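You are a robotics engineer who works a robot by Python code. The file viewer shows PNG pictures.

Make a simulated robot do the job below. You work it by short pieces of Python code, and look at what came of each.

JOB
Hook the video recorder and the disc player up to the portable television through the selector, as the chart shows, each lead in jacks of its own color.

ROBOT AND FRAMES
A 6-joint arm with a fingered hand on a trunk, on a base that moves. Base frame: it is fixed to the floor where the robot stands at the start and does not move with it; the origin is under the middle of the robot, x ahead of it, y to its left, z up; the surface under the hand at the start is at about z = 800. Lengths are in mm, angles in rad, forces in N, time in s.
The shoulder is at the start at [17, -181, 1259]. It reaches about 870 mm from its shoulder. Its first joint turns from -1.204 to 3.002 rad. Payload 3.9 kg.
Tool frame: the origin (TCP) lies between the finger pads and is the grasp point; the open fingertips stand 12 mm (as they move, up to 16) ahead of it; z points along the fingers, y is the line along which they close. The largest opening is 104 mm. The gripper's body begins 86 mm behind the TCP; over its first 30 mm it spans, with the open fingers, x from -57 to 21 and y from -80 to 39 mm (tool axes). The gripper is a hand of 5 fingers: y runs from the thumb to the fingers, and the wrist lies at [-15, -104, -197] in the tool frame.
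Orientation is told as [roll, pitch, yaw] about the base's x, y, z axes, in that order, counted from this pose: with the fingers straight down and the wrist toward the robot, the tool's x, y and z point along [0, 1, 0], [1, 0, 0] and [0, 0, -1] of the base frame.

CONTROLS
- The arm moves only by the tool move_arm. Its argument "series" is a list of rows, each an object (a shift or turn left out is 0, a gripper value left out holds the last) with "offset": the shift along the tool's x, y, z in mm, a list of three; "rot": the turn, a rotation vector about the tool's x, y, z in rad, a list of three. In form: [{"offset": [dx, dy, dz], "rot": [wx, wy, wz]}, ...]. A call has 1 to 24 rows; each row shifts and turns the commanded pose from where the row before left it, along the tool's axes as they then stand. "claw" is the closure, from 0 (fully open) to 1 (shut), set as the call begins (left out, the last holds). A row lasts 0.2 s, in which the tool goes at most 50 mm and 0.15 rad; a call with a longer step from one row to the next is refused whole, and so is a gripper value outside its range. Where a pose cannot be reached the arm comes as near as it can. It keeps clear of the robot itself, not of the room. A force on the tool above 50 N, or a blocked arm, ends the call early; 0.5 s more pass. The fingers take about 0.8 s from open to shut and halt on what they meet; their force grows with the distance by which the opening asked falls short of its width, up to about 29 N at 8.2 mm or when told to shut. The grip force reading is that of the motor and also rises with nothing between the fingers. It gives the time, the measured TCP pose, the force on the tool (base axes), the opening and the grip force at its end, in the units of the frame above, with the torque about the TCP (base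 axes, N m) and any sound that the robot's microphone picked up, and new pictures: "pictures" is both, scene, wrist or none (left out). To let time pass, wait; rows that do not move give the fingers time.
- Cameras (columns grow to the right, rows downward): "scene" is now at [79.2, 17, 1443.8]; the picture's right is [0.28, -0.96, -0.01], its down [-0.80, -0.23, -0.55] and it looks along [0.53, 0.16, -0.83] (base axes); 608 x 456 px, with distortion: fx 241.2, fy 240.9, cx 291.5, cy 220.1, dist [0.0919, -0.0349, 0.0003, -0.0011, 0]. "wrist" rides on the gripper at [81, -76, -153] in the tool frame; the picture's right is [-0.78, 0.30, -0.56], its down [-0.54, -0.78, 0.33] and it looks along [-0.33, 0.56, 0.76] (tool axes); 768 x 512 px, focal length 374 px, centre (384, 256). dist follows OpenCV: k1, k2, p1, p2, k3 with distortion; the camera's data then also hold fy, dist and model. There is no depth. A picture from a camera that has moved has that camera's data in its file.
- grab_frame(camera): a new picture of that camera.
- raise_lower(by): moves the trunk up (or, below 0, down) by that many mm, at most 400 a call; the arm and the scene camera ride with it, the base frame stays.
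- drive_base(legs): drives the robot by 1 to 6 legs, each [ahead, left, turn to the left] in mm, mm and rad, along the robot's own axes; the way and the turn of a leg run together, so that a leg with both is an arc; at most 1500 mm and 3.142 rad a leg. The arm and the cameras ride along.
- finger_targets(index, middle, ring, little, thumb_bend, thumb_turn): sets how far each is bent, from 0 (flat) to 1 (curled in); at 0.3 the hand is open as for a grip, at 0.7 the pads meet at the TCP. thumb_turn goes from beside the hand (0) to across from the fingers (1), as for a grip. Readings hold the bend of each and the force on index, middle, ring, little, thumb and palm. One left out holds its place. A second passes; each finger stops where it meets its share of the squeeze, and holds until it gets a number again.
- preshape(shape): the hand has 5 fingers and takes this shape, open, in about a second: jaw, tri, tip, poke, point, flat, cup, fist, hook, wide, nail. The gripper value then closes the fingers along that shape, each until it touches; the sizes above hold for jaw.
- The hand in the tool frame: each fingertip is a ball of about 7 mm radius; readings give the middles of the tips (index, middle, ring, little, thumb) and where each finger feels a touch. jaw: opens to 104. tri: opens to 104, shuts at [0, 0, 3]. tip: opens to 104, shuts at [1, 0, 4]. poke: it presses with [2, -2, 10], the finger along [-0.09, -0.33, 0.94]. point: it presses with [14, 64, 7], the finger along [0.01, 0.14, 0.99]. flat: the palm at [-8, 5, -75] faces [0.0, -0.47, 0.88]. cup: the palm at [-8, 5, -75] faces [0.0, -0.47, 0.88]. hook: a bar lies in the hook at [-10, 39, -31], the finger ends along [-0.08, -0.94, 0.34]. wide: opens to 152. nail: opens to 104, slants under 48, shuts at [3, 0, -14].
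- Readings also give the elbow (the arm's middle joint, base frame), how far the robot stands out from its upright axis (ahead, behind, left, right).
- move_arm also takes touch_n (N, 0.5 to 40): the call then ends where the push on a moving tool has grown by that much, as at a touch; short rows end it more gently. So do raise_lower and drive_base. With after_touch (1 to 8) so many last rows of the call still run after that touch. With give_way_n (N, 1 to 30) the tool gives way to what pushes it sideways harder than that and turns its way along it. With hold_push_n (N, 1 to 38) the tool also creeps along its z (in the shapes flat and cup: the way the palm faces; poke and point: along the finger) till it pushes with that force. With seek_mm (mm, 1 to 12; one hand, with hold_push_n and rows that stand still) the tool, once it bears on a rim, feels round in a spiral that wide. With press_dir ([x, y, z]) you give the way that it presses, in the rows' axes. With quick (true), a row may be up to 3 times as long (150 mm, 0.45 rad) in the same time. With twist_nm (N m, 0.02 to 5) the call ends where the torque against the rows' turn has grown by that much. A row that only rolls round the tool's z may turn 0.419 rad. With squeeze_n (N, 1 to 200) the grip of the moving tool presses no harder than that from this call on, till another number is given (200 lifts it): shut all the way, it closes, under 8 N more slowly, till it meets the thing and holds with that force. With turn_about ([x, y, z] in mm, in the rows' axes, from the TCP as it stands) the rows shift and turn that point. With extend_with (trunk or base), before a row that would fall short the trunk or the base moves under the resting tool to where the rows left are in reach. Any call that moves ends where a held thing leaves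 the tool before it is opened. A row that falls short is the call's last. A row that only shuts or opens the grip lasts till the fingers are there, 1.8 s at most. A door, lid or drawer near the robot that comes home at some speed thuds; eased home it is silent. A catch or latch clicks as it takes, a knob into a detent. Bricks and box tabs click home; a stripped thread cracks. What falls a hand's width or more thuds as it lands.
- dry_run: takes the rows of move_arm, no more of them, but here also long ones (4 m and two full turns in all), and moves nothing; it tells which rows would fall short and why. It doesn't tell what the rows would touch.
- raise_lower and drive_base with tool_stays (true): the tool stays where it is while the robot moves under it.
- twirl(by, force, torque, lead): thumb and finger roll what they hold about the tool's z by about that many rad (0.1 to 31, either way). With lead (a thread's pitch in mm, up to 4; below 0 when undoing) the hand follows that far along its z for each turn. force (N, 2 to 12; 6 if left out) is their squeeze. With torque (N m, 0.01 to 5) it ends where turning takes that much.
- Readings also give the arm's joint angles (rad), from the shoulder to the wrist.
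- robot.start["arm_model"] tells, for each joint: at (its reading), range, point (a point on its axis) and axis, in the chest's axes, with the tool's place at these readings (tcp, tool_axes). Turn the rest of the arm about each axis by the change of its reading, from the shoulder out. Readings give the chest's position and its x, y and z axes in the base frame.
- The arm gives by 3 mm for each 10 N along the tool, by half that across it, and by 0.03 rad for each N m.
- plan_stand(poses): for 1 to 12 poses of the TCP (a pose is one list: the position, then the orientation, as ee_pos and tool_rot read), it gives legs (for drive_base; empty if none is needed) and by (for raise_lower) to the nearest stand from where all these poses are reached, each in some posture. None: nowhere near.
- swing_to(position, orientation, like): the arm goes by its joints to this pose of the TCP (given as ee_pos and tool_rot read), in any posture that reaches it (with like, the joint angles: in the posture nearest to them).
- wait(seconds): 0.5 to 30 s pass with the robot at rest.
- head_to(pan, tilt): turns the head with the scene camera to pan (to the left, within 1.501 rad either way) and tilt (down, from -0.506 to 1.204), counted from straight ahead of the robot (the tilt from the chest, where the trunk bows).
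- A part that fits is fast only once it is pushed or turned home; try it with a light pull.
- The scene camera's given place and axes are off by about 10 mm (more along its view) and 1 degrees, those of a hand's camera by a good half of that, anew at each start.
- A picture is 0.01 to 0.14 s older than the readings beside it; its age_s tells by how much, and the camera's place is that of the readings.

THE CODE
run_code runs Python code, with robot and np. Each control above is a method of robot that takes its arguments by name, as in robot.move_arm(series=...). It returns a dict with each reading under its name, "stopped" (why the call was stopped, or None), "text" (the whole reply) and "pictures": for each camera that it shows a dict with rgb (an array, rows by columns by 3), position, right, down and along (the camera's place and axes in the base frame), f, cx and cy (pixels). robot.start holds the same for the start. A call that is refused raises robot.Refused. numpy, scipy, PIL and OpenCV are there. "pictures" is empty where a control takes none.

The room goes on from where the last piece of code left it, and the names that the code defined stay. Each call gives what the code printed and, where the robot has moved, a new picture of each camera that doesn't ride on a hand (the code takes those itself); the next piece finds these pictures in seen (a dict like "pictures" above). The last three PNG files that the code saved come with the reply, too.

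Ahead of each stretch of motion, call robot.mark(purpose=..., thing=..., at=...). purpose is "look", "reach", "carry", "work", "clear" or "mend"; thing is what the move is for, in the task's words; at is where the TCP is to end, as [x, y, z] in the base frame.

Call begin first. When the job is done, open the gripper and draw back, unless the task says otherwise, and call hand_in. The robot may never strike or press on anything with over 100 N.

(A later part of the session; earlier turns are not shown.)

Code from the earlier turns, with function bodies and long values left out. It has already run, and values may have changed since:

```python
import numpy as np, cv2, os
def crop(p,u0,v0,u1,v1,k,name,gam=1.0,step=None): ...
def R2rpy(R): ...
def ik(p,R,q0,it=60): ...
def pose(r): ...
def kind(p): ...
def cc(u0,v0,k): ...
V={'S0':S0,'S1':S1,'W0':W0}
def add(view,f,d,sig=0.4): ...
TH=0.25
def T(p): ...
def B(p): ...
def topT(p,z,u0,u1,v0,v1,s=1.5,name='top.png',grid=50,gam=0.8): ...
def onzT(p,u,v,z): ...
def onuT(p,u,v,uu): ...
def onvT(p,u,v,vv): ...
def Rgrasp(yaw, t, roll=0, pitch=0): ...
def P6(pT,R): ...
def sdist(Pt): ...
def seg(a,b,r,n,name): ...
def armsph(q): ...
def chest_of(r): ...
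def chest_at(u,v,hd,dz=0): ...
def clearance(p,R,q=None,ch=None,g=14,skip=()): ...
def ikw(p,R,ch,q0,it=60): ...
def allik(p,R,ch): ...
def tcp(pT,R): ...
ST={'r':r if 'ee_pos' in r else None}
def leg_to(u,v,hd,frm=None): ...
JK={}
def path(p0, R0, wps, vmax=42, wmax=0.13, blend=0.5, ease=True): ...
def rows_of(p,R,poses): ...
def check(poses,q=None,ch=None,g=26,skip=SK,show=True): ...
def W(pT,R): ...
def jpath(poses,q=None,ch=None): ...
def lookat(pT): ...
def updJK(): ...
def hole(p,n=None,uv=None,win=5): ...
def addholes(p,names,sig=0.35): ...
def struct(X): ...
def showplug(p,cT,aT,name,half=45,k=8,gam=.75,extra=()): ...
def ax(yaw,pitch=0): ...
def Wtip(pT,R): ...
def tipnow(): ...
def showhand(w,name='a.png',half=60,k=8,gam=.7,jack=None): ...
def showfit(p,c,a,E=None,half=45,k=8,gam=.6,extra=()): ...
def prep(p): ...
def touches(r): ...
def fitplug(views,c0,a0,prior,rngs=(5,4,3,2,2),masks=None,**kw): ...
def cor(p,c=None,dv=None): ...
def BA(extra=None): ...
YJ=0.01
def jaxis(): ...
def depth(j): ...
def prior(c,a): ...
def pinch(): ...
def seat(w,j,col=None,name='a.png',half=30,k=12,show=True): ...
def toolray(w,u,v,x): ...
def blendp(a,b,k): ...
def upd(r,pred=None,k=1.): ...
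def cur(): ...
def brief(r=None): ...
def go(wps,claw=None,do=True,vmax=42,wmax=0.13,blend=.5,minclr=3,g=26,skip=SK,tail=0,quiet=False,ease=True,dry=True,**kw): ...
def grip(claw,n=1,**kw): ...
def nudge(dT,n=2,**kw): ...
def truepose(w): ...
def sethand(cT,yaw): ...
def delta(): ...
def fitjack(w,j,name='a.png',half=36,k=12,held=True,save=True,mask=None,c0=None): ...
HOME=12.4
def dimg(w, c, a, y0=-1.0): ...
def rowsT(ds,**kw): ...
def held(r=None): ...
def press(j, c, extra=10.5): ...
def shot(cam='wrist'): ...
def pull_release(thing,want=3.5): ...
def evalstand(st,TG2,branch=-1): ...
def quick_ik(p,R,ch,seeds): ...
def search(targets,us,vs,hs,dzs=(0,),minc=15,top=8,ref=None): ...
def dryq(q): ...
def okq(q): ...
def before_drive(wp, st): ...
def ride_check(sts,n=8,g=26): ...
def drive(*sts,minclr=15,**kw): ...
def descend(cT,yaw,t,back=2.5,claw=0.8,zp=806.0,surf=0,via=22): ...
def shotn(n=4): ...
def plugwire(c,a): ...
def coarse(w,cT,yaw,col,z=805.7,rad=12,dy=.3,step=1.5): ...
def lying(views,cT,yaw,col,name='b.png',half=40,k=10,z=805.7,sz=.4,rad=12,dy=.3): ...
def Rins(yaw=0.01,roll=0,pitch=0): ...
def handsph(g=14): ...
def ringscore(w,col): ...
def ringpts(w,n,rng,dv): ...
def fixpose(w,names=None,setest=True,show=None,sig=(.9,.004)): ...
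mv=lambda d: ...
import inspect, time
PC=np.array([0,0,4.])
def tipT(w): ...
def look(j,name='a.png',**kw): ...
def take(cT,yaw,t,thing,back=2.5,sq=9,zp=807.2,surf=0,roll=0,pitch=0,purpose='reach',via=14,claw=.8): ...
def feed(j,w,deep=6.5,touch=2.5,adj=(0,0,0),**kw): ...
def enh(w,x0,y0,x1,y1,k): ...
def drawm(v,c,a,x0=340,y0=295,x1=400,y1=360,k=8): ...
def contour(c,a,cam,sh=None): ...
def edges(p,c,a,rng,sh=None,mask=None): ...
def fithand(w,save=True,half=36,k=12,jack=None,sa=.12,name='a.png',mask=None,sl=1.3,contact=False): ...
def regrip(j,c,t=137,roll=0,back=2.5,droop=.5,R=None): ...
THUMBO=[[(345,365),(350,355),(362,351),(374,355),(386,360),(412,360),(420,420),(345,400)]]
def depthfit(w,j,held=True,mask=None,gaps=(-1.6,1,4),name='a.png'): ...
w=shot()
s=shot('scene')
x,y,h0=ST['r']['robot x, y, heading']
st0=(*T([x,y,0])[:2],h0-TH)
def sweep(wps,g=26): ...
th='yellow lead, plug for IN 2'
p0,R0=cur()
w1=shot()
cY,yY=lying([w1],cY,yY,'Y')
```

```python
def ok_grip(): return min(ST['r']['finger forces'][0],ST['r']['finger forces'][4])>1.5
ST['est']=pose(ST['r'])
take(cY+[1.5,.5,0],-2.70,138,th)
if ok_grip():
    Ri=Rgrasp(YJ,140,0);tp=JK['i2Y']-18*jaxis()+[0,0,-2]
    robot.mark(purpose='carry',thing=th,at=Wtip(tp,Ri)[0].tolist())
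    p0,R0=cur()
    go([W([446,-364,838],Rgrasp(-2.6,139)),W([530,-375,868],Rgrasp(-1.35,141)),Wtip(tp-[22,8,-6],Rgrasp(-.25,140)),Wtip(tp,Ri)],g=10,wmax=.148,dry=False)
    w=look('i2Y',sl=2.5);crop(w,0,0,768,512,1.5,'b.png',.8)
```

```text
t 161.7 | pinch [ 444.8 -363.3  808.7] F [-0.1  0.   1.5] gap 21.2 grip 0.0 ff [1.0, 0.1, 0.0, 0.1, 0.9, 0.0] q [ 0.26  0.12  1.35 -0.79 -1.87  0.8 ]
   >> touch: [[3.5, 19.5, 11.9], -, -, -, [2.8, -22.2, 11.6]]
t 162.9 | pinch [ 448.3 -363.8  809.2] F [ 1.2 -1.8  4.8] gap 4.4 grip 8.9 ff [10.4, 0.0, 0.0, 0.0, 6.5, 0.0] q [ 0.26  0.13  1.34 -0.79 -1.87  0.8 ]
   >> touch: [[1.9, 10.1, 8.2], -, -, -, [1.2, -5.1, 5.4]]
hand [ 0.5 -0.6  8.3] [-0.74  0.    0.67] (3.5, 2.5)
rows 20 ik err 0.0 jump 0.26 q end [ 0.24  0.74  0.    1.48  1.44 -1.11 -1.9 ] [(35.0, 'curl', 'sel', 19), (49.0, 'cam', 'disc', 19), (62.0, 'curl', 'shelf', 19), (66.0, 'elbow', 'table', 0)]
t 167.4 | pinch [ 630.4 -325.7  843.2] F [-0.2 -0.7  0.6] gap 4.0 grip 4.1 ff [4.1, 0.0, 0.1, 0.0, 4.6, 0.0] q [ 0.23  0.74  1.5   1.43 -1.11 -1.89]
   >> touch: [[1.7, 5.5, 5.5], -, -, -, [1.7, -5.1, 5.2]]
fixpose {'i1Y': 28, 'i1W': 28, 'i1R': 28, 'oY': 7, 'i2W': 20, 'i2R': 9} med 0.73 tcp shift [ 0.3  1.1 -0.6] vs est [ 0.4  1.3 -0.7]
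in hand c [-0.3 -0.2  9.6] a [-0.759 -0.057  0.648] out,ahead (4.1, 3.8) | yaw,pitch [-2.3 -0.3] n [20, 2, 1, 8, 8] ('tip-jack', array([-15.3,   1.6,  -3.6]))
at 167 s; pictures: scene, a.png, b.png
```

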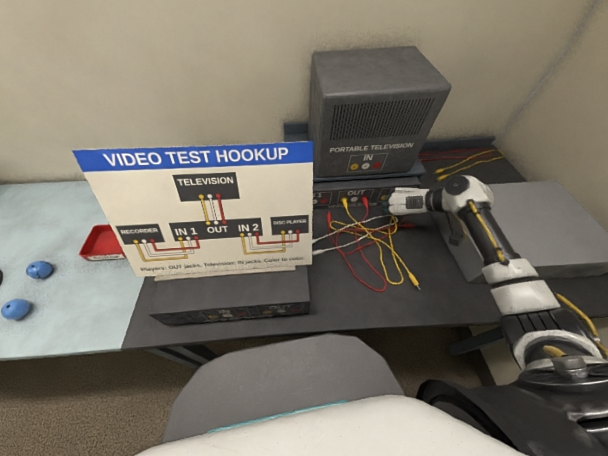

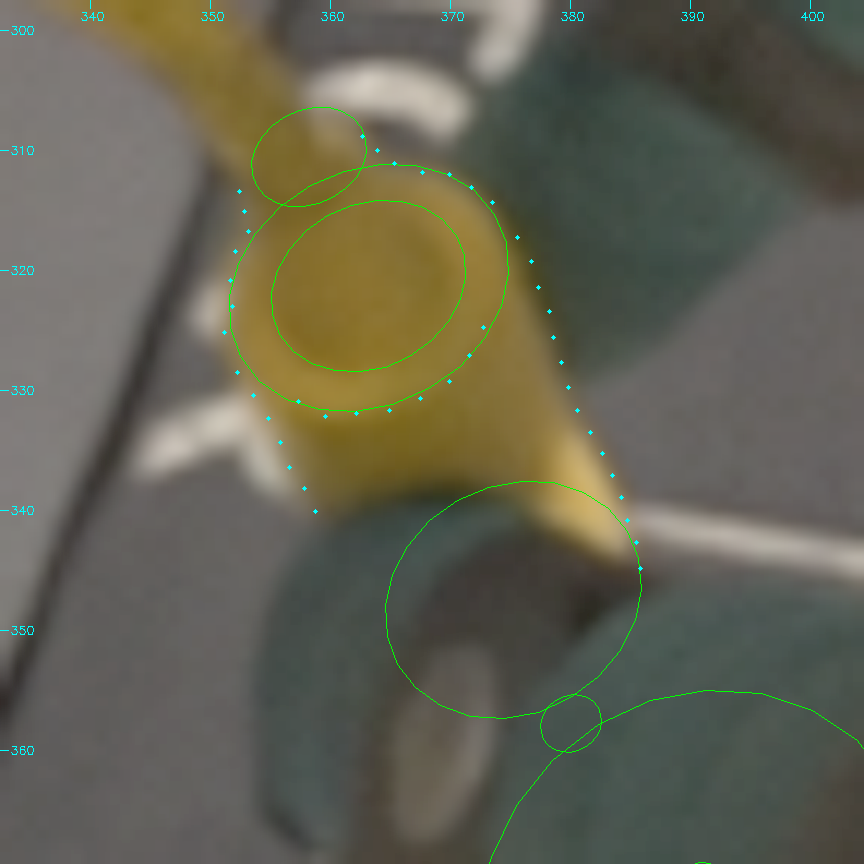

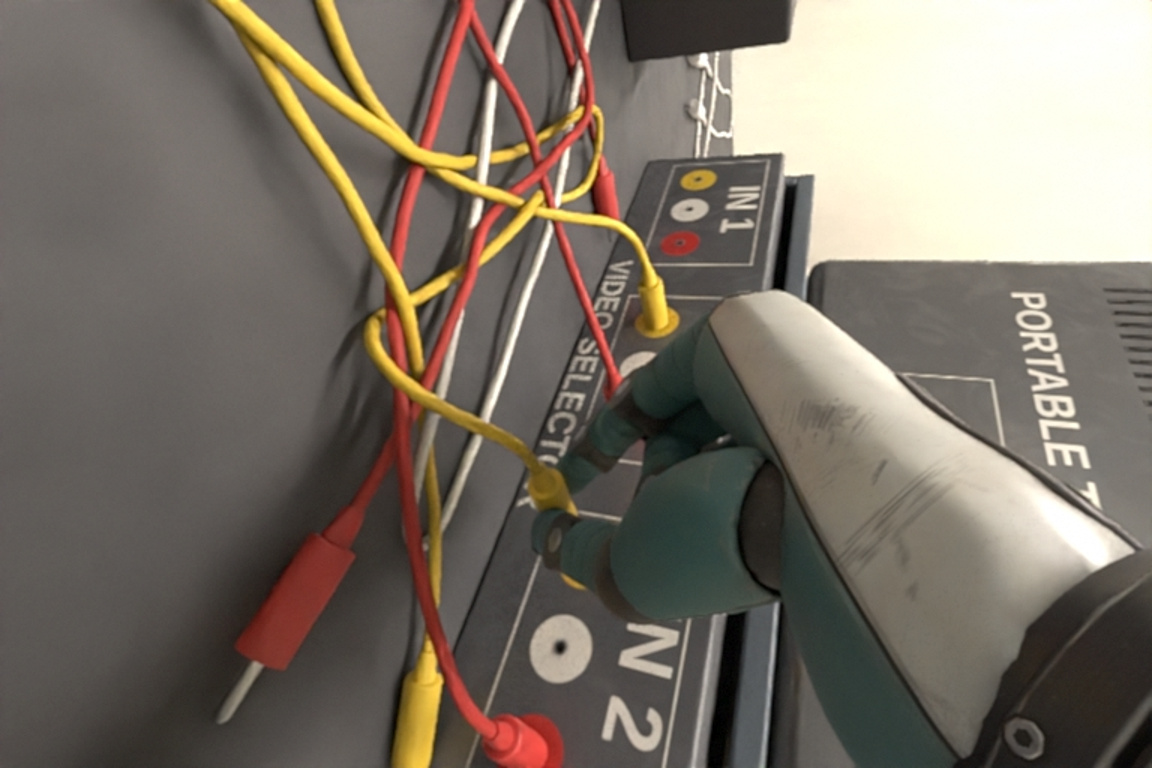

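```python
robot.mark(purpose='work',thing=th,at=Wtip(JK['i2Y']+6*jaxis(),cur()[1])[0].tolist())
feed('i2Y',w,adj=(0,.6,-.6),deep=9,touch=3.2)
w=look('i2Y',sl=1.5);
```

```text
t 169.8 | pinch [ 650.8 -327.5  847. ] F [-0.4 -0.4  0.4] gap 4.4 grip 6.2 ff [5.7, 0.0, 0.0, 0.0, 6.0, 0.0] q [ 0.32  0.69  1.41  1.39 -1.16 -1.92]
   >> touch: [[1.8, 7.0, 4.6], -, -, -, [2.2, -5.4, 5.4]]
   >> stopped in row 9: the force on the tool changed by as much as was asked; the commanded pose now lies on the row's line, as far along as the tool got
fixpose {'i1Y': 28, 'i1W': 28, 'i1R': 28, 'oY': 12, 'oW': 9, 'oR': 5, 'i2W': 18, 'i2R': 13, 'tvY': 9} med 0.74 tcp shift [0.4 1.7 0.7] vs est [0.4 1.7 0.7]
in hand c [ 0.9 -0.1 11.4] a [-0.801 -0.083  0.592] out,ahead (6.5, 3.7) | yaw,pitch [-3.9  3.8] n [17, 2, 2, 8, 9] ('tip-jack', array([ 5.4, -0.3,  1.2]))
at 170 s; pictures: scene, a.png
```

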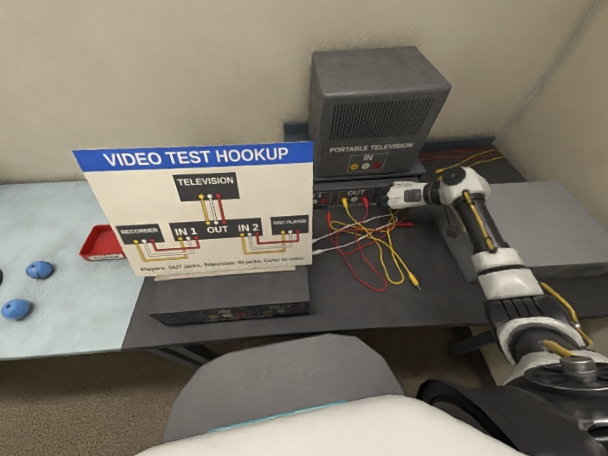

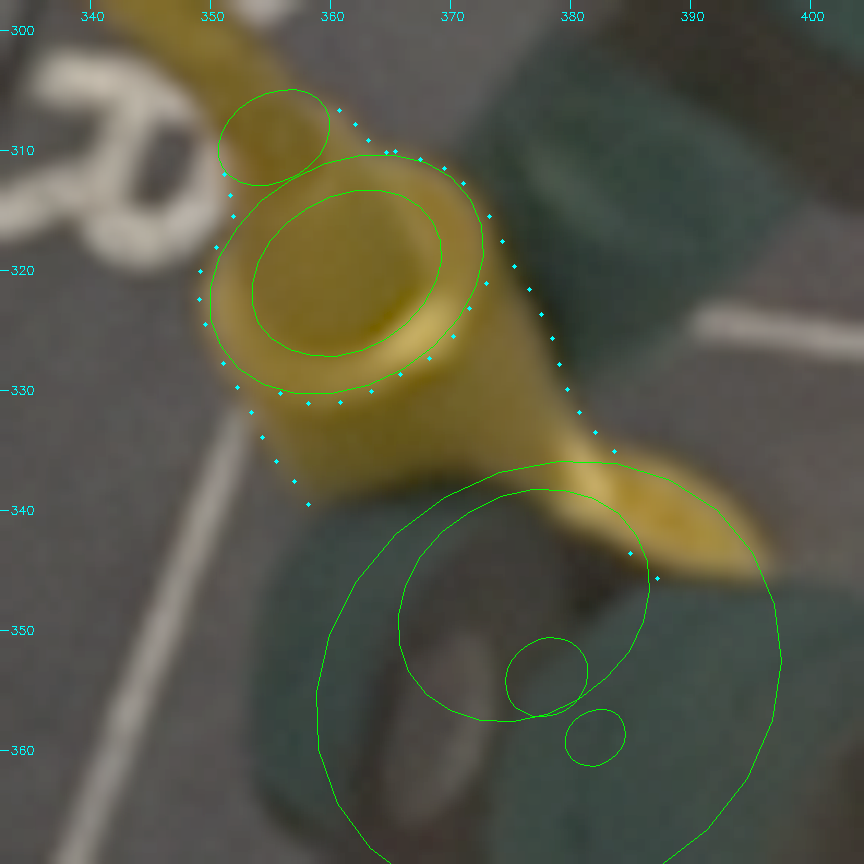

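```python
rowsT([[2,0,-.4],[2,0,-.4]])
w=shot();fixpose(w);c,a=depthfit(w,'i2Y',held=held(),gaps=(3,6,9),name='b.png')
if (B(JK['i2Y'])-c)@a-14<8.5:
    w,c,a=regrip('i2Y',c,137,0,back=3.5)
```

```text
t 170.7 | pinch [ 653.3 -328.1  846.9] F [-2.1  0.1  0.7] gap 3.6 grip 9.3 ff [7.2, 0.1, 0.1, 0.0, 6.9, 0.1] q [ 0.34  0.68  1.39  1.38 -1.17 -1.93]
   >> touch: [[1.9, 6.7, 5.9], -, -, -, [2.1, -4.0, 5.2]]
fixpose {'i1Y': 28, 'i1W': 28, 'i1R': 28, 'oY': 12, 'oW': 9, 'oR': 5, 'i2W': 18, 'i2R': 13, 'tvY': 12} med 0.52 tcp shift [-1.3  0.4 -0.1] vs est [-3.  -1.4  0. ]
i2Y gap 6.2 yaw,pitch [-1.3  4.3] centre [ 655.1 -326.6  840.9] pinch [ 652.1 -327.6  846.9] out,ahead (6.1, 2.5) y 1.0 n 40 rear px [359.8 319.2]
t 172.8 | pinch [ 653.6 -325.8  838.3] F [1.  0.  0.3] gap 20.0 grip 0.1 ff [0.1, 0.0, 0.0, 0.1, 0.0, 0.0] q [ 0.3   0.69  1.4   1.41 -1.11 -1.98]
fixpose {'i1Y': 28, 'i1W': 28, 'i1R': 28, 'oY': 14, 'oW': 7, 'i2W': 15, 'i2R': 12, 'tvY': 11} med 0.52 tcp shift [-0.1  2.1  1. ] vs est [ 1.5  2.8 -0.7]
i2Y gap 5.9 yaw,pitch [0.7 4.6] centre [ 655.4 -327.7  840.3] pinch [ 653.5 -323.7  839.3] out,ahead (-0.9, 1.9) y -3.9 n 40 rear px [371.  324.7]
at 173 s; pictures: scene, b.png, a.png
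```

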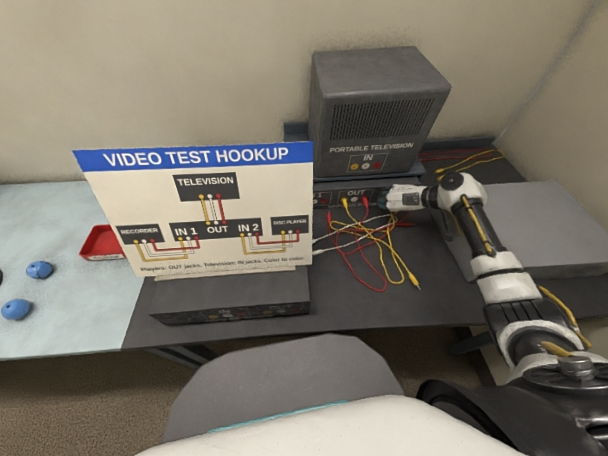

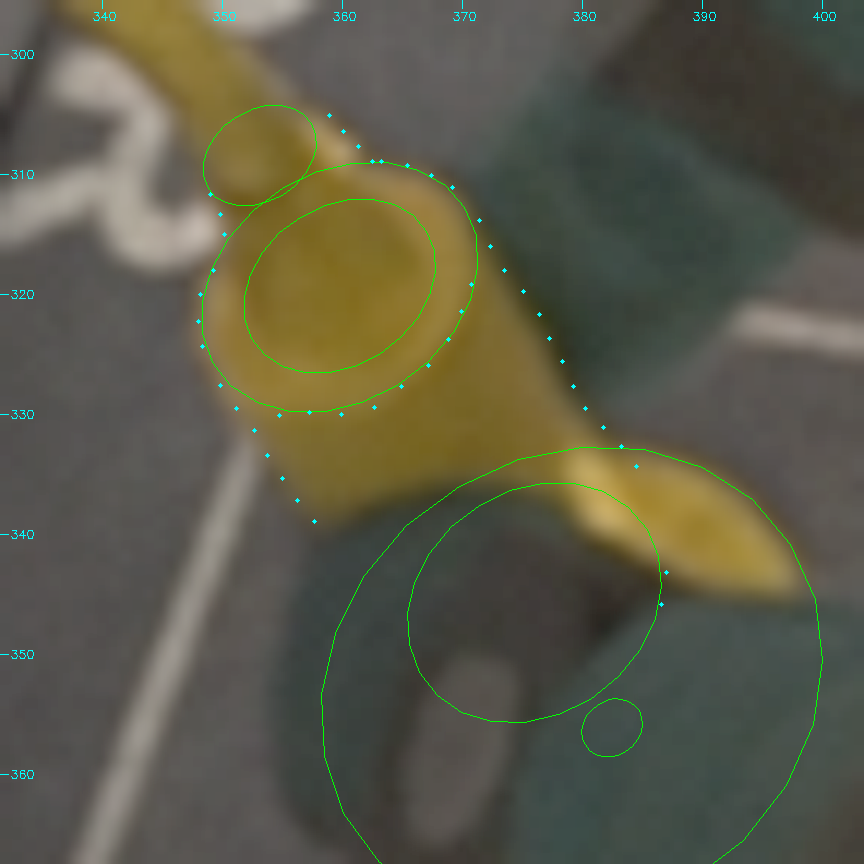

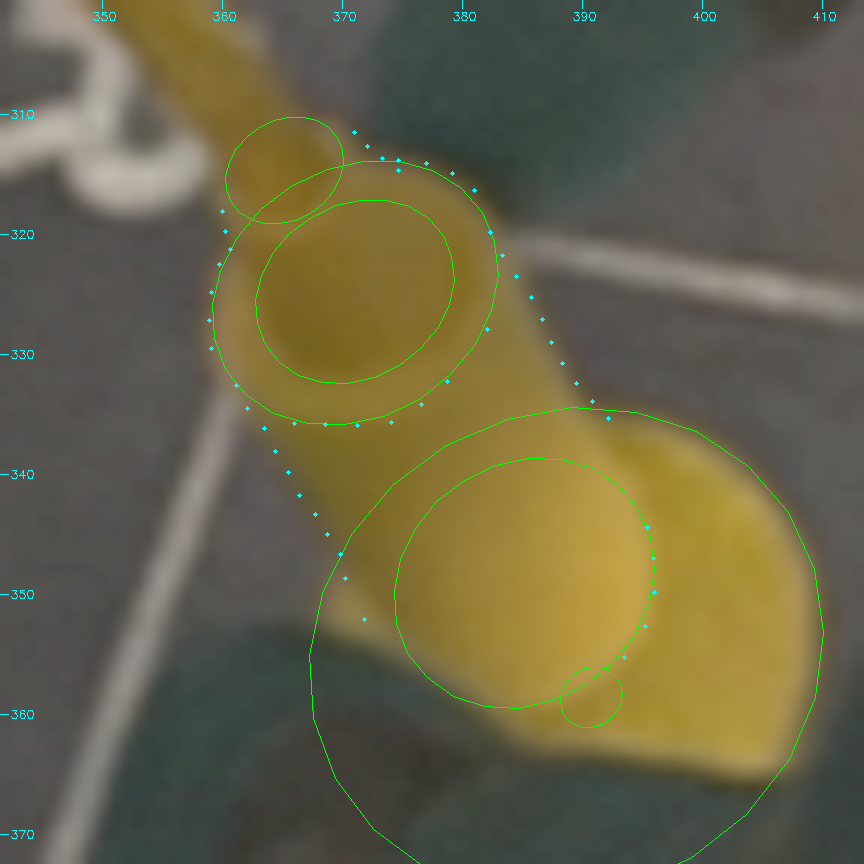

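```python
_fixpose0=fixpose
def fixpose(w,names=None,setest=True,show=None,sig=(.9,.004)):
    _fixpose0(w,names,False,show,sig)
    if setest and 'dv' in w:
        p,R=truepose(w);F=np.array(w['r']['force']);ST['est']=blendp(cur(),(p-(F/2. if np.linalg.norm(F)>1.8 else 0),R),.8)
def side(r=None):
    F=T((r or ST['r'])['force']);ja=jaxis();return -F@ja,F-(F@ja)*ja
def closeon(w,c,back=3.5):
    p,R=truepose(w);d=T(c)-back*jaxis()+[0,0,.3]+T(R@[0,1.,0])-T(p+R@PC)
    if np.linalg.norm(d)>1.2: rowsT([d])
    grip(1.0,n=2,squeeze_n=9);assert held()
def press(j,c):
    J=JK[j];ja=jaxis();cT=T(c);s=(J-cT)@ja;off=(J-s*ja)-cT;gap=s-HOME;snap=False
    f,l=side();off=off*[.5,.5,1]+l/3.
    tot=gap+2.5;n=max(2,int(np.ceil(tot/3)))
    r=rowsT([ja*tot/n+(off/2 if i<2 else 0) for i in range(n)],claw=1.0,squeeze_n=12.5);snap='snap' in r['text']
    for k in range(4):
        f,l=side()
        if snap and f>5 or not held(): break
        adv=np.clip((14.5-f)/1.4,1.5 if k<2 else 0,6) if not snap else 3
        if f>13 and np.linalg.norm(l)<1.5 and k>0: break
        l=np.clip(l/1.7,-2.5,2.5);r=rowsT([l+ja*adv/2,ja*adv/2,[0,0,0]]);snap|='snap' in r['text']
    print('SNAP' if snap else 'no snap',np.round(side()[0],1));return snap
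closeon(w,c)
robot.mark(purpose='work',thing=th+', press home',at=(cur()[0]+B(7*jaxis())).tolist())
sn=press('i2Y',c)
w=shot();fixpose(w);c,a=depthfit(w,'i2Y');print(dimg(w,c,a))
```

```text
t 173.4 | pinch [ 652.2 -328.6  841.9] F [ 0.2 -0.   0.9] gap 20.0 grip 0.1 ff [0.0, 0.0, 0.0, 0.0, 0.0, 0.0] q [ 0.3   0.7   1.4   1.42 -1.11 -1.98]
t 175.0 | pinch [ 652.4 -328.3  841.7] F [-0.7  0.6  0.1] gap 8.3 grip 9.4 ff [8.6, 0.0, 0.1, 0.0, 7.7, 0.1] q [ 0.3   0.7   1.4   1.42 -1.11 -1.98]
   >> touch: [[-0.3, 5.1, 3.7], -, -, -, [0.6, -5.6, 2.7]]
t 176.1 | pinch [ 656.  -329.8  842.6] F [-11.4   2.   -0.2] gap 9.7 grip 12.8 ff [14.8, 0.1, 0.0, 0.0, 12.0, 0.0] q [ 0.33  0.68  1.37  1.41 -1.13 -1.99]
   >> touch: [[1.9, 7.6, 4.2], -, -, -, [2.4, -5.4, 3.1]]
t 177.0 | pinch [ 660.9 -327.2  842.1] F [-10.2   1.4   1.8] gap 9.8 grip 13.1 ff [13.6, 0.1, 0.1, 0.0, 12.5, 0.0] q [ 0.35  0.67  1.36  1.4  -1.14 -1.99]
   >> touch: [[1.6, 6.9, 4.5], -, -, -, [3.1, -5.8, 2.7]]
t 177.9 | pinch [ 662.8 -328.   842.9] F [-10.6   0.6   0.3] gap 9.8 grip 13.0 ff [13.6, 0.0, 0.0, 0.1, 12.6, 0.0] q [ 0.36  0.67  1.35  1.39 -1.14 -1.99]
   >> touch: [[2.3, 6.9, 5.0], -, -, -, [3.1, -5.9, 2.7]]
   >> heard: snap
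SNAP 10.6
fixpose {'i1Y': 28, 'i1W': 28, 'i1R': 28, 'oY': 14, 'oW': 15, 'oR': 7, 'i2W': 17, 'i2R': 13, 'tvY': 15} med 0.51 tcp shift [-0.9  1.   0.8] vs est [-5.  -2.   0.1]
i2Y gap -1.3 yaw,pitch [-0.8  2. ] centre [ 662.5 -327.   841.7] pinch [ 661.9 -326.9  843.7] out,ahead (2.0, 0.5) y -0.1 n 32 rear px [367.6 320.3]
(1.2, -1.5)
at 178 s; pictures: scene, a.png
```

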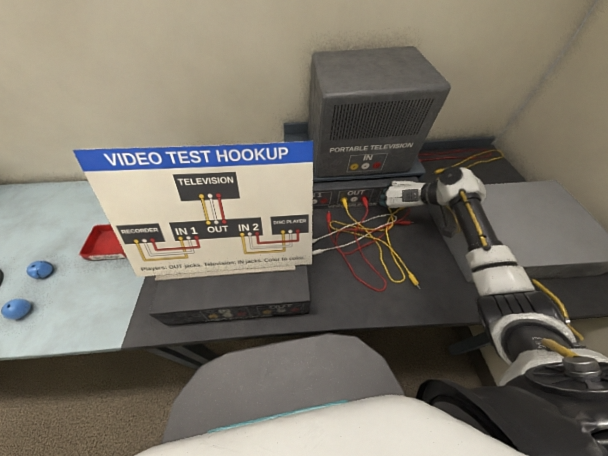

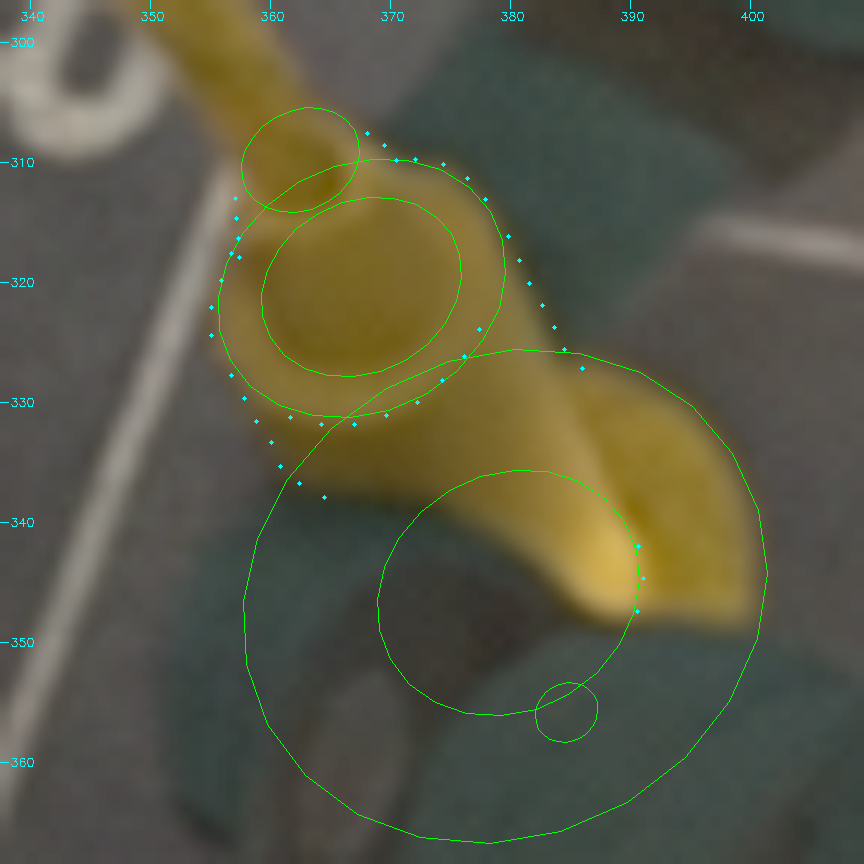

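```python
pull_release(th)
w=shot();fixpose(w);c,a=depthfit(w,'i2Y',held=False,mask=THUMBO,name=None)
crop(w,0,0,768,512,1.5,'a.png',.8)
s=shot('scene');topT(s,805,330,720,-500,-20,2.5,'b.png');
```

```text
t 178.7 | pinch [ 659.1 -328.   842.5] F [ 4.7 -0.1 -1.5] gap 9.4 grip 11.8 ff [10.7, 0.1, 0.0, 0.1, 11.4, 0.1] q [ 0.32  0.68  1.39  1.4  -1.12 -1.98]
   >> touch: [[1.1, 6.2, 2.6], -, -, -, [0.5, -5.8, 3.0]]
PULL 4.7
t 180.5 | pinch [ 658.1 -327.5  843.3] F [ 0.1  1.3 -0.2] gap 21.1 grip 0.1 ff [0.1, 0.1, 0.0, 0.1, 0.0, 0.1] q [ 0.32  0.68  1.38  1.4  -1.12 -1.98]
fixpose {'i1Y': 28, 'i1W': 28, 'i1R': 28, 'oY': 13, 'oW': 11, 'oR': 6, 'i2W': 17, 'i2R': 14, 'tvY': 13} med 0.51 tcp shift [-0.7  1.3 -0.6] vs est [-1.5  1.7  0.1]
i2Y gap -1.2 yaw,pitch [-0.1  1.7] centre [ 662.3 -327.2  841.8] pinch [ 657.4 -326.1  842.7] out,ahead (1.1, 4.9) y -1.1 n 33 rear px [370.1 324.8]
at 180 s; pictures: scene, a.png, b.png
```

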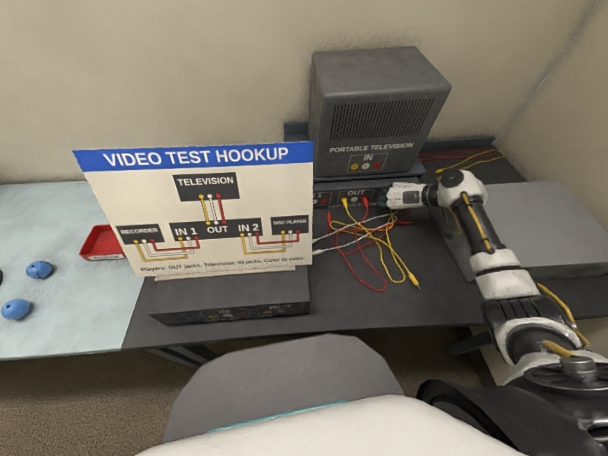

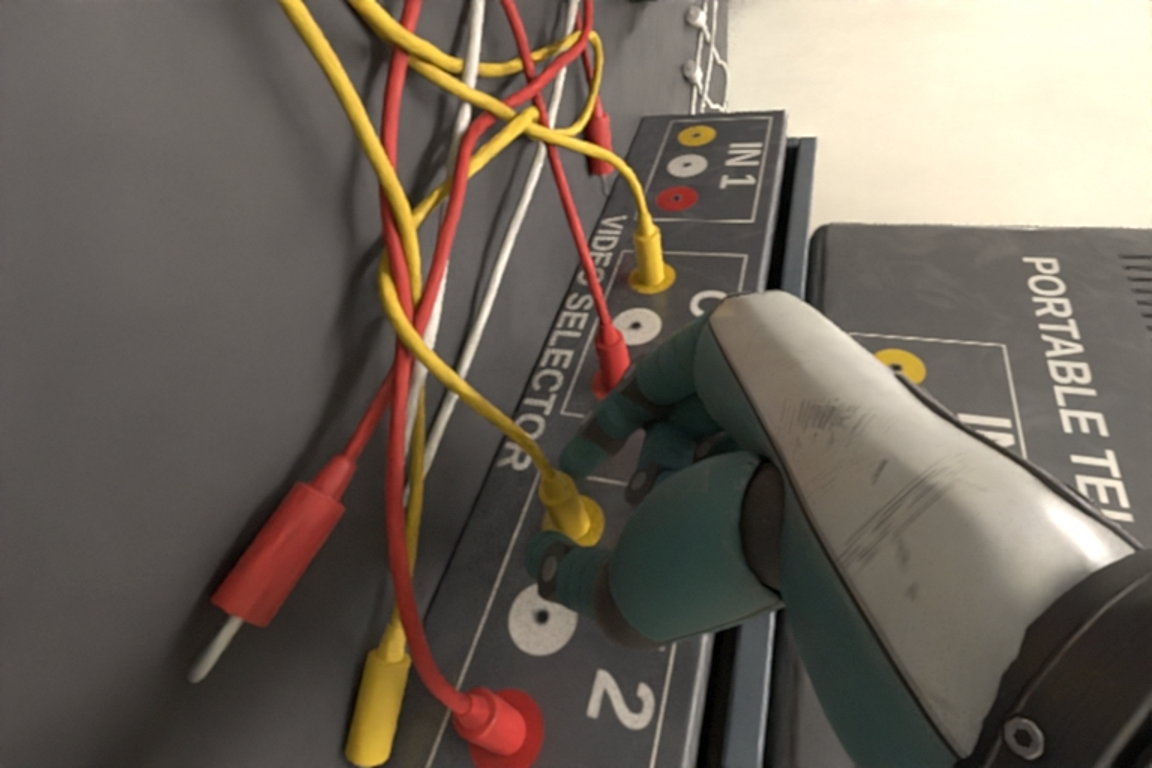

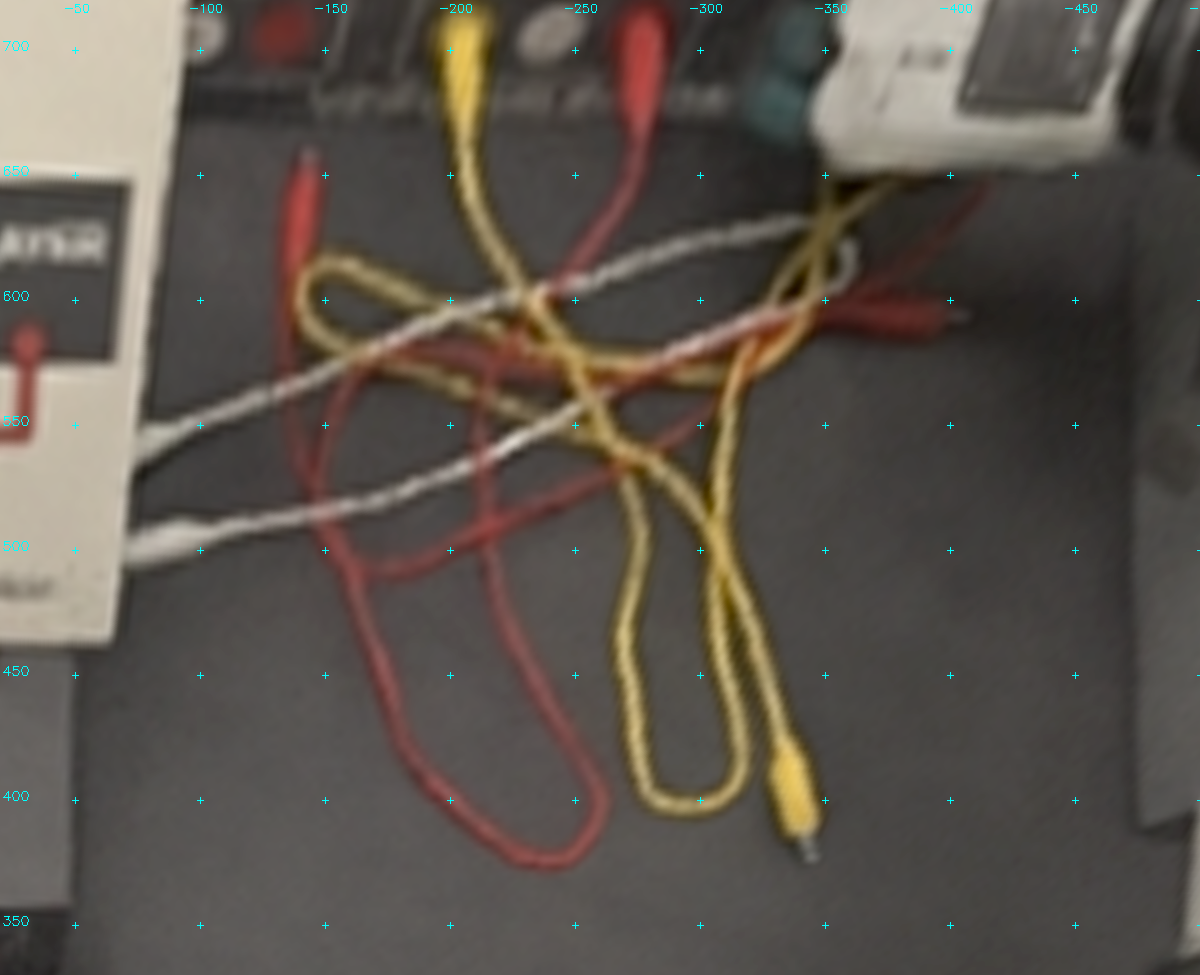

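```python
TG={'wA42':([503,-72,808],1.4,42,0),'wA35':([503,-72,808],1.4,35,0),'w2A42':([538,-70,808],1.2,42,0),'wB':([503,-72,808],1.4,137,0),
 'oA0':(JK['oW']-[16,0,0],0,42,0),'oA12':(JK['oW']-[16,0,0],0,42,12),'oA25':(JK['oW']-[16,0,0],0,42,25),'tvA0':(JK['tvW']-[16,0,0],0,45,0),'tvA15':(JK['tvW']-[16,0,0],0,45,15)}
for st in [st0,(44,-147,.35),(60,-150,0.),(100,-250,.3)]: evalstand(st,TG,0)
```

```text
stand (np.float64(62.63977510748872), np.float64(12.903820150762984), 0.10599999999999998)
   wA42 [-0.18  0.02  2.02  0.45 -0.97  0.45] [(23.0, 'palm', 'table'), (29.0, 'thb', 'rec')]
   wA42 [-0.17  0.39  1.76 -2.28  0.71 -2.77] [(23.0, 'palm', 'table'), (29.0, 'thb', 'rec')]
   wA35 [-0.16 -0.07  2.03  0.28 -1.06  0.41] [(17.0, 'cam', 'chart'), (27.0, 'thb', 'rec')]
   wA35 [-0.15  0.37  1.84 -2.49  0.83 -2.66] [(17.0, 'cam', 'chart'), (27.0, 'thb', 'rec')]
   w2A42 [-0.12 -0.11  1.94  0.19 -0.89  0.62] [(1.0, 'cam', 'chart'), (23.0, 'palm', 'table')]
   w2A42 [-0.12  0.31  1.78 -2.6   0.71 -2.44] [(1.0, 'cam', 'chart'), (23.0, 'palm', 'table')]
   wB none
   oA0 [ 0.28 -0.1   1.38 -0.92 -1.14  2.12] [(-7.0, 'fore', 'chart'), (-4.0, 'hub', 'rec')]
   oA0 [ 0.26  0.14  1.68  2.54  1.34 -1.24] [(2.0, 'wrist', 'chart'), (16.0, 'idx', 'sel')]
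   oA12 [ 0.28 -0.05  1.48 -0.64 -1.2   2.07] [(14.0, 'fore', 'chart'), (16.0, 'idx', 'sel')]
   oA12 [ 0.26  0.26  1.68  2.83  1.37 -1.16] [(16.0, 'idx', 'sel'), (35.0, 'wrist', 'chart')]
   oA25 [ 0.27  0.03  1.57 -0.34 -1.27  2.08] [(16.0, 'idx', 'sel'), (43.0, 'fore', 'chart')]
   tvA0 [ 0.42 -0.07  1.55 -0.81 -1.31  1.91] [(6.0, 'fore', 'chart'), (18.0, 'idx', 'tv')]
   tvA0 [ 0.41  0.24  1.81  2.65  1.53 -1.36] [(14.0, 'wrist', 'chart'), (18.0, 'idx', 'tv')]
   tvA15 [ 0.44  0.01  1.64 -0.5  -1.44  1.95] [(18.0, 'idx', 'tv'), (34.0, 'fore', 'chart')]
stand (44, -147, 0.35)
   wA42 [-0.15 -0.32  1.93  0.02 -0.86  0.56] [(23.0, 'palm', 'table'), (29.0, 'thb', 'rec')]
   wA42 [-0.15  0.14  1.86 -2.8   0.76 -2.4 ] [(23.0, 'palm', 'table'), (29.0, 'thb', 'rec')]
   wA35 [-0.12 -0.39  1.92 -0.14 -0.93  0.54] [(17.0, 'cam', 'chart'), (27.0, 'thb', 'rec')]
   w2A42 [-0.08 -0.37  1.8  -0.26 -0.75  0.85] [(1.0, 'cam', 'chart'), (23.0, 'palm', 'table')]
   wB [ 0.41  0.08  1.45  1.08 -1.98 -2.53] [(20.0, 'curl', 'rec'), (44.0, 'cam', 'table')]
   wB [ 0.45  0.21  1.04 -2.07  1.85  0.24] [(20.0, 'curl', 'rec'), (44.0, 'cam', 'table')]
   oA0 [ 0.33 -0.19  1.28 -1.08 -1.32  2.34] [(-0.0, 'hub', 'rec'), (2.0, 'wrist', 'chart')]
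   oA0 [ 0.3  -0.01  1.65  2.28  1.5  -1.09] [(2.0, 'wrist', 'chart'), (16.0, 'idx', 'sel')]
   oA12 [ 0.3  -0.16  1.42 -0.85 -1.33  2.31] [(16.0, 'idx', 'sel'), (29.0, 'fore', 'chart')]
   oA12 [ 0.28  0.1   1.7   2.58  1.53 -1.01] [(16.0, 'idx', 'sel'), (35.0, 'wrist', 'chart')]
   oA25 [ 0.27 -0.1   1.54 -0.58 -1.35  2.32] [(16.0, 'idx', 'sel'), (43.0, 'hub', 'chart')]
   tvA0 [ 0.45 -0.15  1.48 -1.02 -1.46  2.11] [(14.0, 'wrist', 'chart'), (18.0, 'idx', 'tv')]
   tvA0 [ 0.42  0.07  1.82  2.35  1.67 -1.27] [(14.0, 'wrist', 'chart'), (18.0, 'idx', 'tv')]
   tvA15 [ 0.45 -0.1   1.61 -0.74 -1.54  2.14] [(18.0, 'idx', 'tv'), (37.0, 'hub', 'chart')]
   tvA15 [ 0.43  0.24  1.84  2.73  1.75 -1.08] [(18.0, 'idx', 'tv'), (44.0, 'idx', 'shelf')]
stand (60, -150, 0.0)
   wA42 none
   wA35 none
   w2A42 none
   wB [ 0.62 -0.13  0.79 -2.44  1.9   0.07] [(20.0, 'curl', 'rec'), (44.0, 'cam', 'table')]
   oA0 none
   oA12 [ 0.34 -0.34  1.53  2.29  1.25 -1.22] [(16.0, 'idx', 'sel'), (35.0, 'wrist', 'chart')]
   oA25 [ 0.35 -0.23  1.57  2.6   1.31 -1.19] [(16.0, 'idx', 'sel'), (44.0, 'idx', 'shelf')]
   tvA0 none
   tvA15 [ 0.49 -0.3   1.69  2.39  1.47 -1.35] [(18.0, 'idx', 'tv'), (44.0, 'idx', 'shelf')]
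stand (100, -250, 0.3)
   wA42 none
   wA35 none
   w2A42 none
   wB [ 0.38 -0.27  1.45  0.73 -1.98 -2.56] [(20.0, 'curl', 'rec'), (44.0, 'cam', 'table')]
   wB [ 0.41 -0.07  1.13 -2.3   1.8   0.32] [(20.0, 'curl', 'rec'), (40.0, 'fore', 'sel')]
   oA0 none
   oA12 [ 0.23 -0.33  1.72  2.17  1.43 -1.06] [(16.0, 'idx', 'sel'), (35.0, 'wrist', 'chart')]
   oA25 [ 0.21 -0.21  1.79  2.49  1.47 -0.99] [(16.0, 'idx', 'sel'), (44.0, 'idx', 'shelf')]
   tvA0 none
   tvA15 [ 0.37 -0.28  1.91  2.24  1.63 -1.24] [(18.0, 'idx', 'tv'), (44.0, 'idx', 'shelf')]
at 180 s; pictures: none, as the robot has not moved
```

```python
t0=time.time()
tw=[([503,-74,808],1.38,137,0),([538,-72,808],1.2,137,0),(JK['oW']-[16,0,0],0,140,0),(JK['tvW']-[16,0,0],0,135,0),(JK['tvR']-[16,0,0],0,135,0),([633,-139,808],0,137,0)]
search(tw,[-40,0,40,80,120],[-100,-150,-200,-250,-300],[.3,.45,.6,.75,.9],dzs=(0,),top=12)
print(time.time()-t0)
print(ST['r']['stands out'])
```

```text
((-40, -100, 0.6, 0), 84, [[0.38, 0.55, 1.29, 1.47, -1.79, -2.58], [0.41, 0.56, 1.24, 1.47, -1.66, -2.51], [0.01, 0.88, 1.57, 1.22, -0.69, -1.37], [-0.05, 1.2, 1.7, 1.35, -0.57, -1.21], [-0.22, 1.41, 1.66, 1.68, -0.39, -1.37], [0.07, 0.56, 1.61, 0.83, -0.73, -1.32]])
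((-40, -200, 0.45, 0), 82, [[0.7, 0.13, 0.97, 1.05, -1.83, -2.66], [0.72, 0.15, 0.92, 1.07, -1.69, -2.58], [0.4, 0.34, 1.45, 0.75, -1.01, -1.47], [0.5, 0.45, 1.59, 0.78, -1.14, -1.37], [0.45, 0.55, 1.6, 0.88, -1.11, -1.38], [0.39, 0.09, 1.39, 0.51, -0.89, -1.51]])
((-40, -150, 0.6, 0), 85, [[0.45, 0.43, 1.26, 1.36, -1.8, -2.55], [0.47, 0.45, 1.22, 1.36, -1.66, -2.48], [0.11, 0.72, 1.59, 1.01, -0.79, -1.31], [0.13, 0.97, 1.72, 1.09, -0.79, -1.15], [0.01, 1.12, 1.71, 1.25, -0.65, -1.18], [0.17, 0.41, 1.58, 0.68, -0.8, -1.32]])
((40, -200, 0.6, 0), 51, [[0.26, 0.3, 1.61, 1.28, -1.75, -2.36], [0.27, 0.33, 1.58, 1.27, -1.61, -2.28], [-0.06, 0.59, 1.88, 0.7, -0.84, -1.07], [-0.06, 0.92, 2.04, 0.76, -0.81, -0.82], [-0.28, 1.2, 2.03, 0.76, -0.52, -0.6], [0.04, 0.2, 1.8, 0.41, -0.88, -1.24]])
((0, -200, 0.6, 0), 63, [[0.39, 0.31, 1.42, 1.28, -1.77, -2.44], [0.4, 0.34, 1.39, 1.27, -1.63, -2.36], [0.07, 0.58, 1.74, 0.78, -0.86, -1.17], [0.1, 0.83, 1.89, 0.85, -0.89, -1.0], [-0.02, 1.02, 1.89, 0.96, -0.72, -0.94], [0.14, 0.24, 1.67, 0.48, -0.86, -1.27]])
((0, -250, 0.45, 0), 78, [[0.61, 0.01, 1.14, 0.98, -1.82, -2.56], [0.62, 0.04, 1.11, 0.99, -1.68, -2.47], [0.33, 0.19, 1.58, 0.57, -1.05, -1.4], [0.44, 0.3, 1.74, 0.6, -1.21, -1.3], [0.39, 0.41, 1.77, 0.7, -1.17, -1.28], [0.34, -0.06, 1.46, 0.33, -0.9, -1.47]])
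((-40, -200, 0.6, 0), 79, [[0.53, 0.32, 1.19, 1.25, -1.79, -2.54], [0.55, 0.34, 1.15, 1.25, -1.65, -2.47], [0.21, 0.57, 1.57, 0.84, -0.88, -1.29], [0.26, 0.76, 1.72, 0.9, -0.95, -1.15], [0.18, 0.89, 1.72, 1.03, -0.85, -1.15], [0.25, 0.28, 1.52, 0.55, -0.83, -1.33]])
((-40, -250, 0.45, 0), 81, [[0.79, 0.04, 0.81, 0.97, -1.75, -2.69], [0.82, 0.06, 0.75, 0.99, -1.61, -2.62], [0.46, 0.21, 1.4, 0.62, -1.02, -1.47], [0.56, 0.3, 1.55, 0.63, -1.17, -1.38], [0.52, 0.4, 1.58, 0.73, -1.15, -1.37], [0.46, -0.02, 1.29, 0.4, -0.86, -1.5]])
((40, -250, 0.6, 0), 45, [[0.35, 0.17, 1.52, 1.14, -1.77, -2.37], [0.36, 0.19, 1.5, 1.13, -1.63, -2.28], [0.06, 0.39, 1.84, 0.57, -0.95, -1.13], [0.13, 0.62, 2.01, 0.64, -1.05, -0.97], [0.01, 0.81, 2.03, 0.73, -0.91, -0.87], [0.13, 0.05, 1.71, 0.29, -0.9, -1.28]])
((0, -250, 0.6, 0), 58, [[0.47, 0.2, 1.33, 1.15, -1.77, -2.45], [0.48, 0.22, 1.3, 1.15, -1.62, -2.36], [0.17, 0.41, 1.7, 0.63, -0.94, -1.2], [0.25, 0.6, 1.86, 0.7, -1.06, -1.07], [0.16, 0.75, 1.88, 0.8, -0.95, -1.02], [0.23, 0.11, 1.58, 0.36, -0.87, -1.3]])
((-40, -250, 0.6, 0), 74, [[0.62, 0.21, 1.08, 1.14, -1.76, -2.56], [0.64, 0.23, 1.04, 1.14, -1.61, -2.48], [0.3, 0.42, 1.53, 0.7, -0.93, -1.29], [0.37, 0.57, 1.69, 0.74, -1.05, -1.18], [0.3, 0.7, 1.71, 0.85, -0.99, -1.16], [0.34, 0.15, 1.43, 0.43, -0.84, -1.34]])
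((0, -300, 0.6, 0), 60, [[0.57, 0.09, 1.2, 1.04, -1.73, -2.47], [0.58, 0.11, 1.18, 1.04, -1.59, -2.39], [0.27, 0.26, 1.63, 0.5, -0.99, -1.23], [0.36, 0.4, 1.8, 0.55, -1.15, -1.13], [0.29, 0.53, 1.84, 0.65, -1.09, -1.09], [0.32, -0.01, 1.47, 0.25, -0.85, -1.31]])
17 found
6.581796407699585
[571.0, 315.0, 284.0, 550.0]
at 180 s; pictures: none, as the robot has not moved
```

```python
cR,yR=lying([w],onzT(w,188,366,806),-1.5,'R',name='a.png')
for n in('dY','dW','dR'): JK[n][2]=842
td=[([400,-338,808],-2.97,138,0),(JK['dY']-[16,0,0],0,140,0)]
tr=[([cR[0],cR[1],808],yR,138,0),(JK['dR']-[16,0,0],0,140,0)]
us=[-200,-150,-100,-50,0,50];vs=[50,0,-50,-100,-150,-200,-250];hs=[-.6,-.45,-.3,-.15,0,.15]
print('red');search(tr,us,vs,hs,top=5)
print('both');search(td+tr,us,vs,hs,dzs=(0,70),top=10)
```

```text
lying [ 594.8 -381.7  806.1] yaw -1.614 pitch -0.043 n [47]
red
((50, 0, 0, 0), 67, [[0.32, 0.06, 1.29, -0.68, -0.95, 0.02], [-0.3, 1.32, 1.03, 2.52, -1.23, -2.78]])
((50, 50, 0, 0), 71, [[0.33, 0.17, 1.26, -0.57, -0.92, -0.0], [0.31, 1.12, 0.51, 1.97, -1.61, -2.83]])
((50, 0, -0.15, 0), 78, [[0.42, -0.09, 1.14, -0.79, -0.86, -0.04], [0.16, 1.07, 1.05, 1.99, -1.42, -2.56]])
((0, 0, 0, 0), 74, [[0.49, 0.05, 1.03, -0.73, -0.88, 0.08], [0.06, 1.16, 0.93, 2.15, -1.35, -2.62]])
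((0, -50, 0, 0), 72, [[0.48, -0.04, 1.04, -0.84, -0.92, 0.12], [-0.25, 1.28, 1.24, 2.39, -1.07, -2.59]])
12 found
both
((0, -50, 0, 70), 65, [[0.56, -0.11, 0.68, -0.82, -1.82, 1.27], [-0.25, 1.08, 1.39, 2.14, -0.94, -2.5], [0.52, -0.02, 0.71, -1.03, -0.73, 0.42], [-0.01, 1.02, 1.02, 2.08, -1.22, -2.64]])
1 found
at 180 s; pictures: a.png
```

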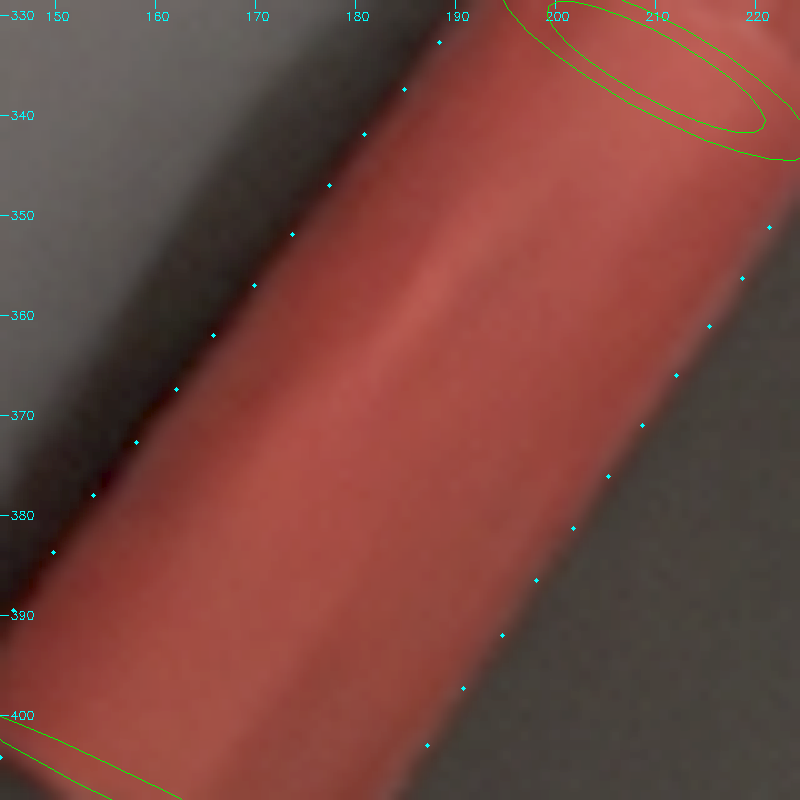

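```python
wa=[v for n,v in V.items() if n[0]=='W' and abs(v['r']['t']-167.4)<.1][0]
crop(wa,180,0,430,330,4,'a.png',.75)
crop(w,200,0,450,330,4,'b.png',.75)
wb=[v for n,v in V.items() if n[0]=='W' and abs(v['r']['t']-135.7)<.1][0]
crop(wb,0,0,500,400,2.6,'c.png',.75);
```

```text
Traceback (most recent call last):
  File "code128", line 1, in <module>
    wa=[v for n,v in V.items() if n[0]=='W' and abs(v['r']['t']-167.4)<.1][0]
                                                    ~^^^^^
KeyError: 'r'
at 180 s; pictures: none, as the robot has not moved
```

```python
def at_t(t,k='W'): return [v for n,v in V.items() if n[0]==k and 'r' in v and abs(v['r']['t']-t)<.06][-1]
wa=at_t(167.4)
crop(wa,180,0,430,330,4,'a.png',.75)
crop(w,200,0,450,330,4,'b.png',.75)
crop(at_t(132.9),180,0,480,260,4,'c.png',.75);
```

```text
at 180 s; pictures: a.png, b.png, c.png
```

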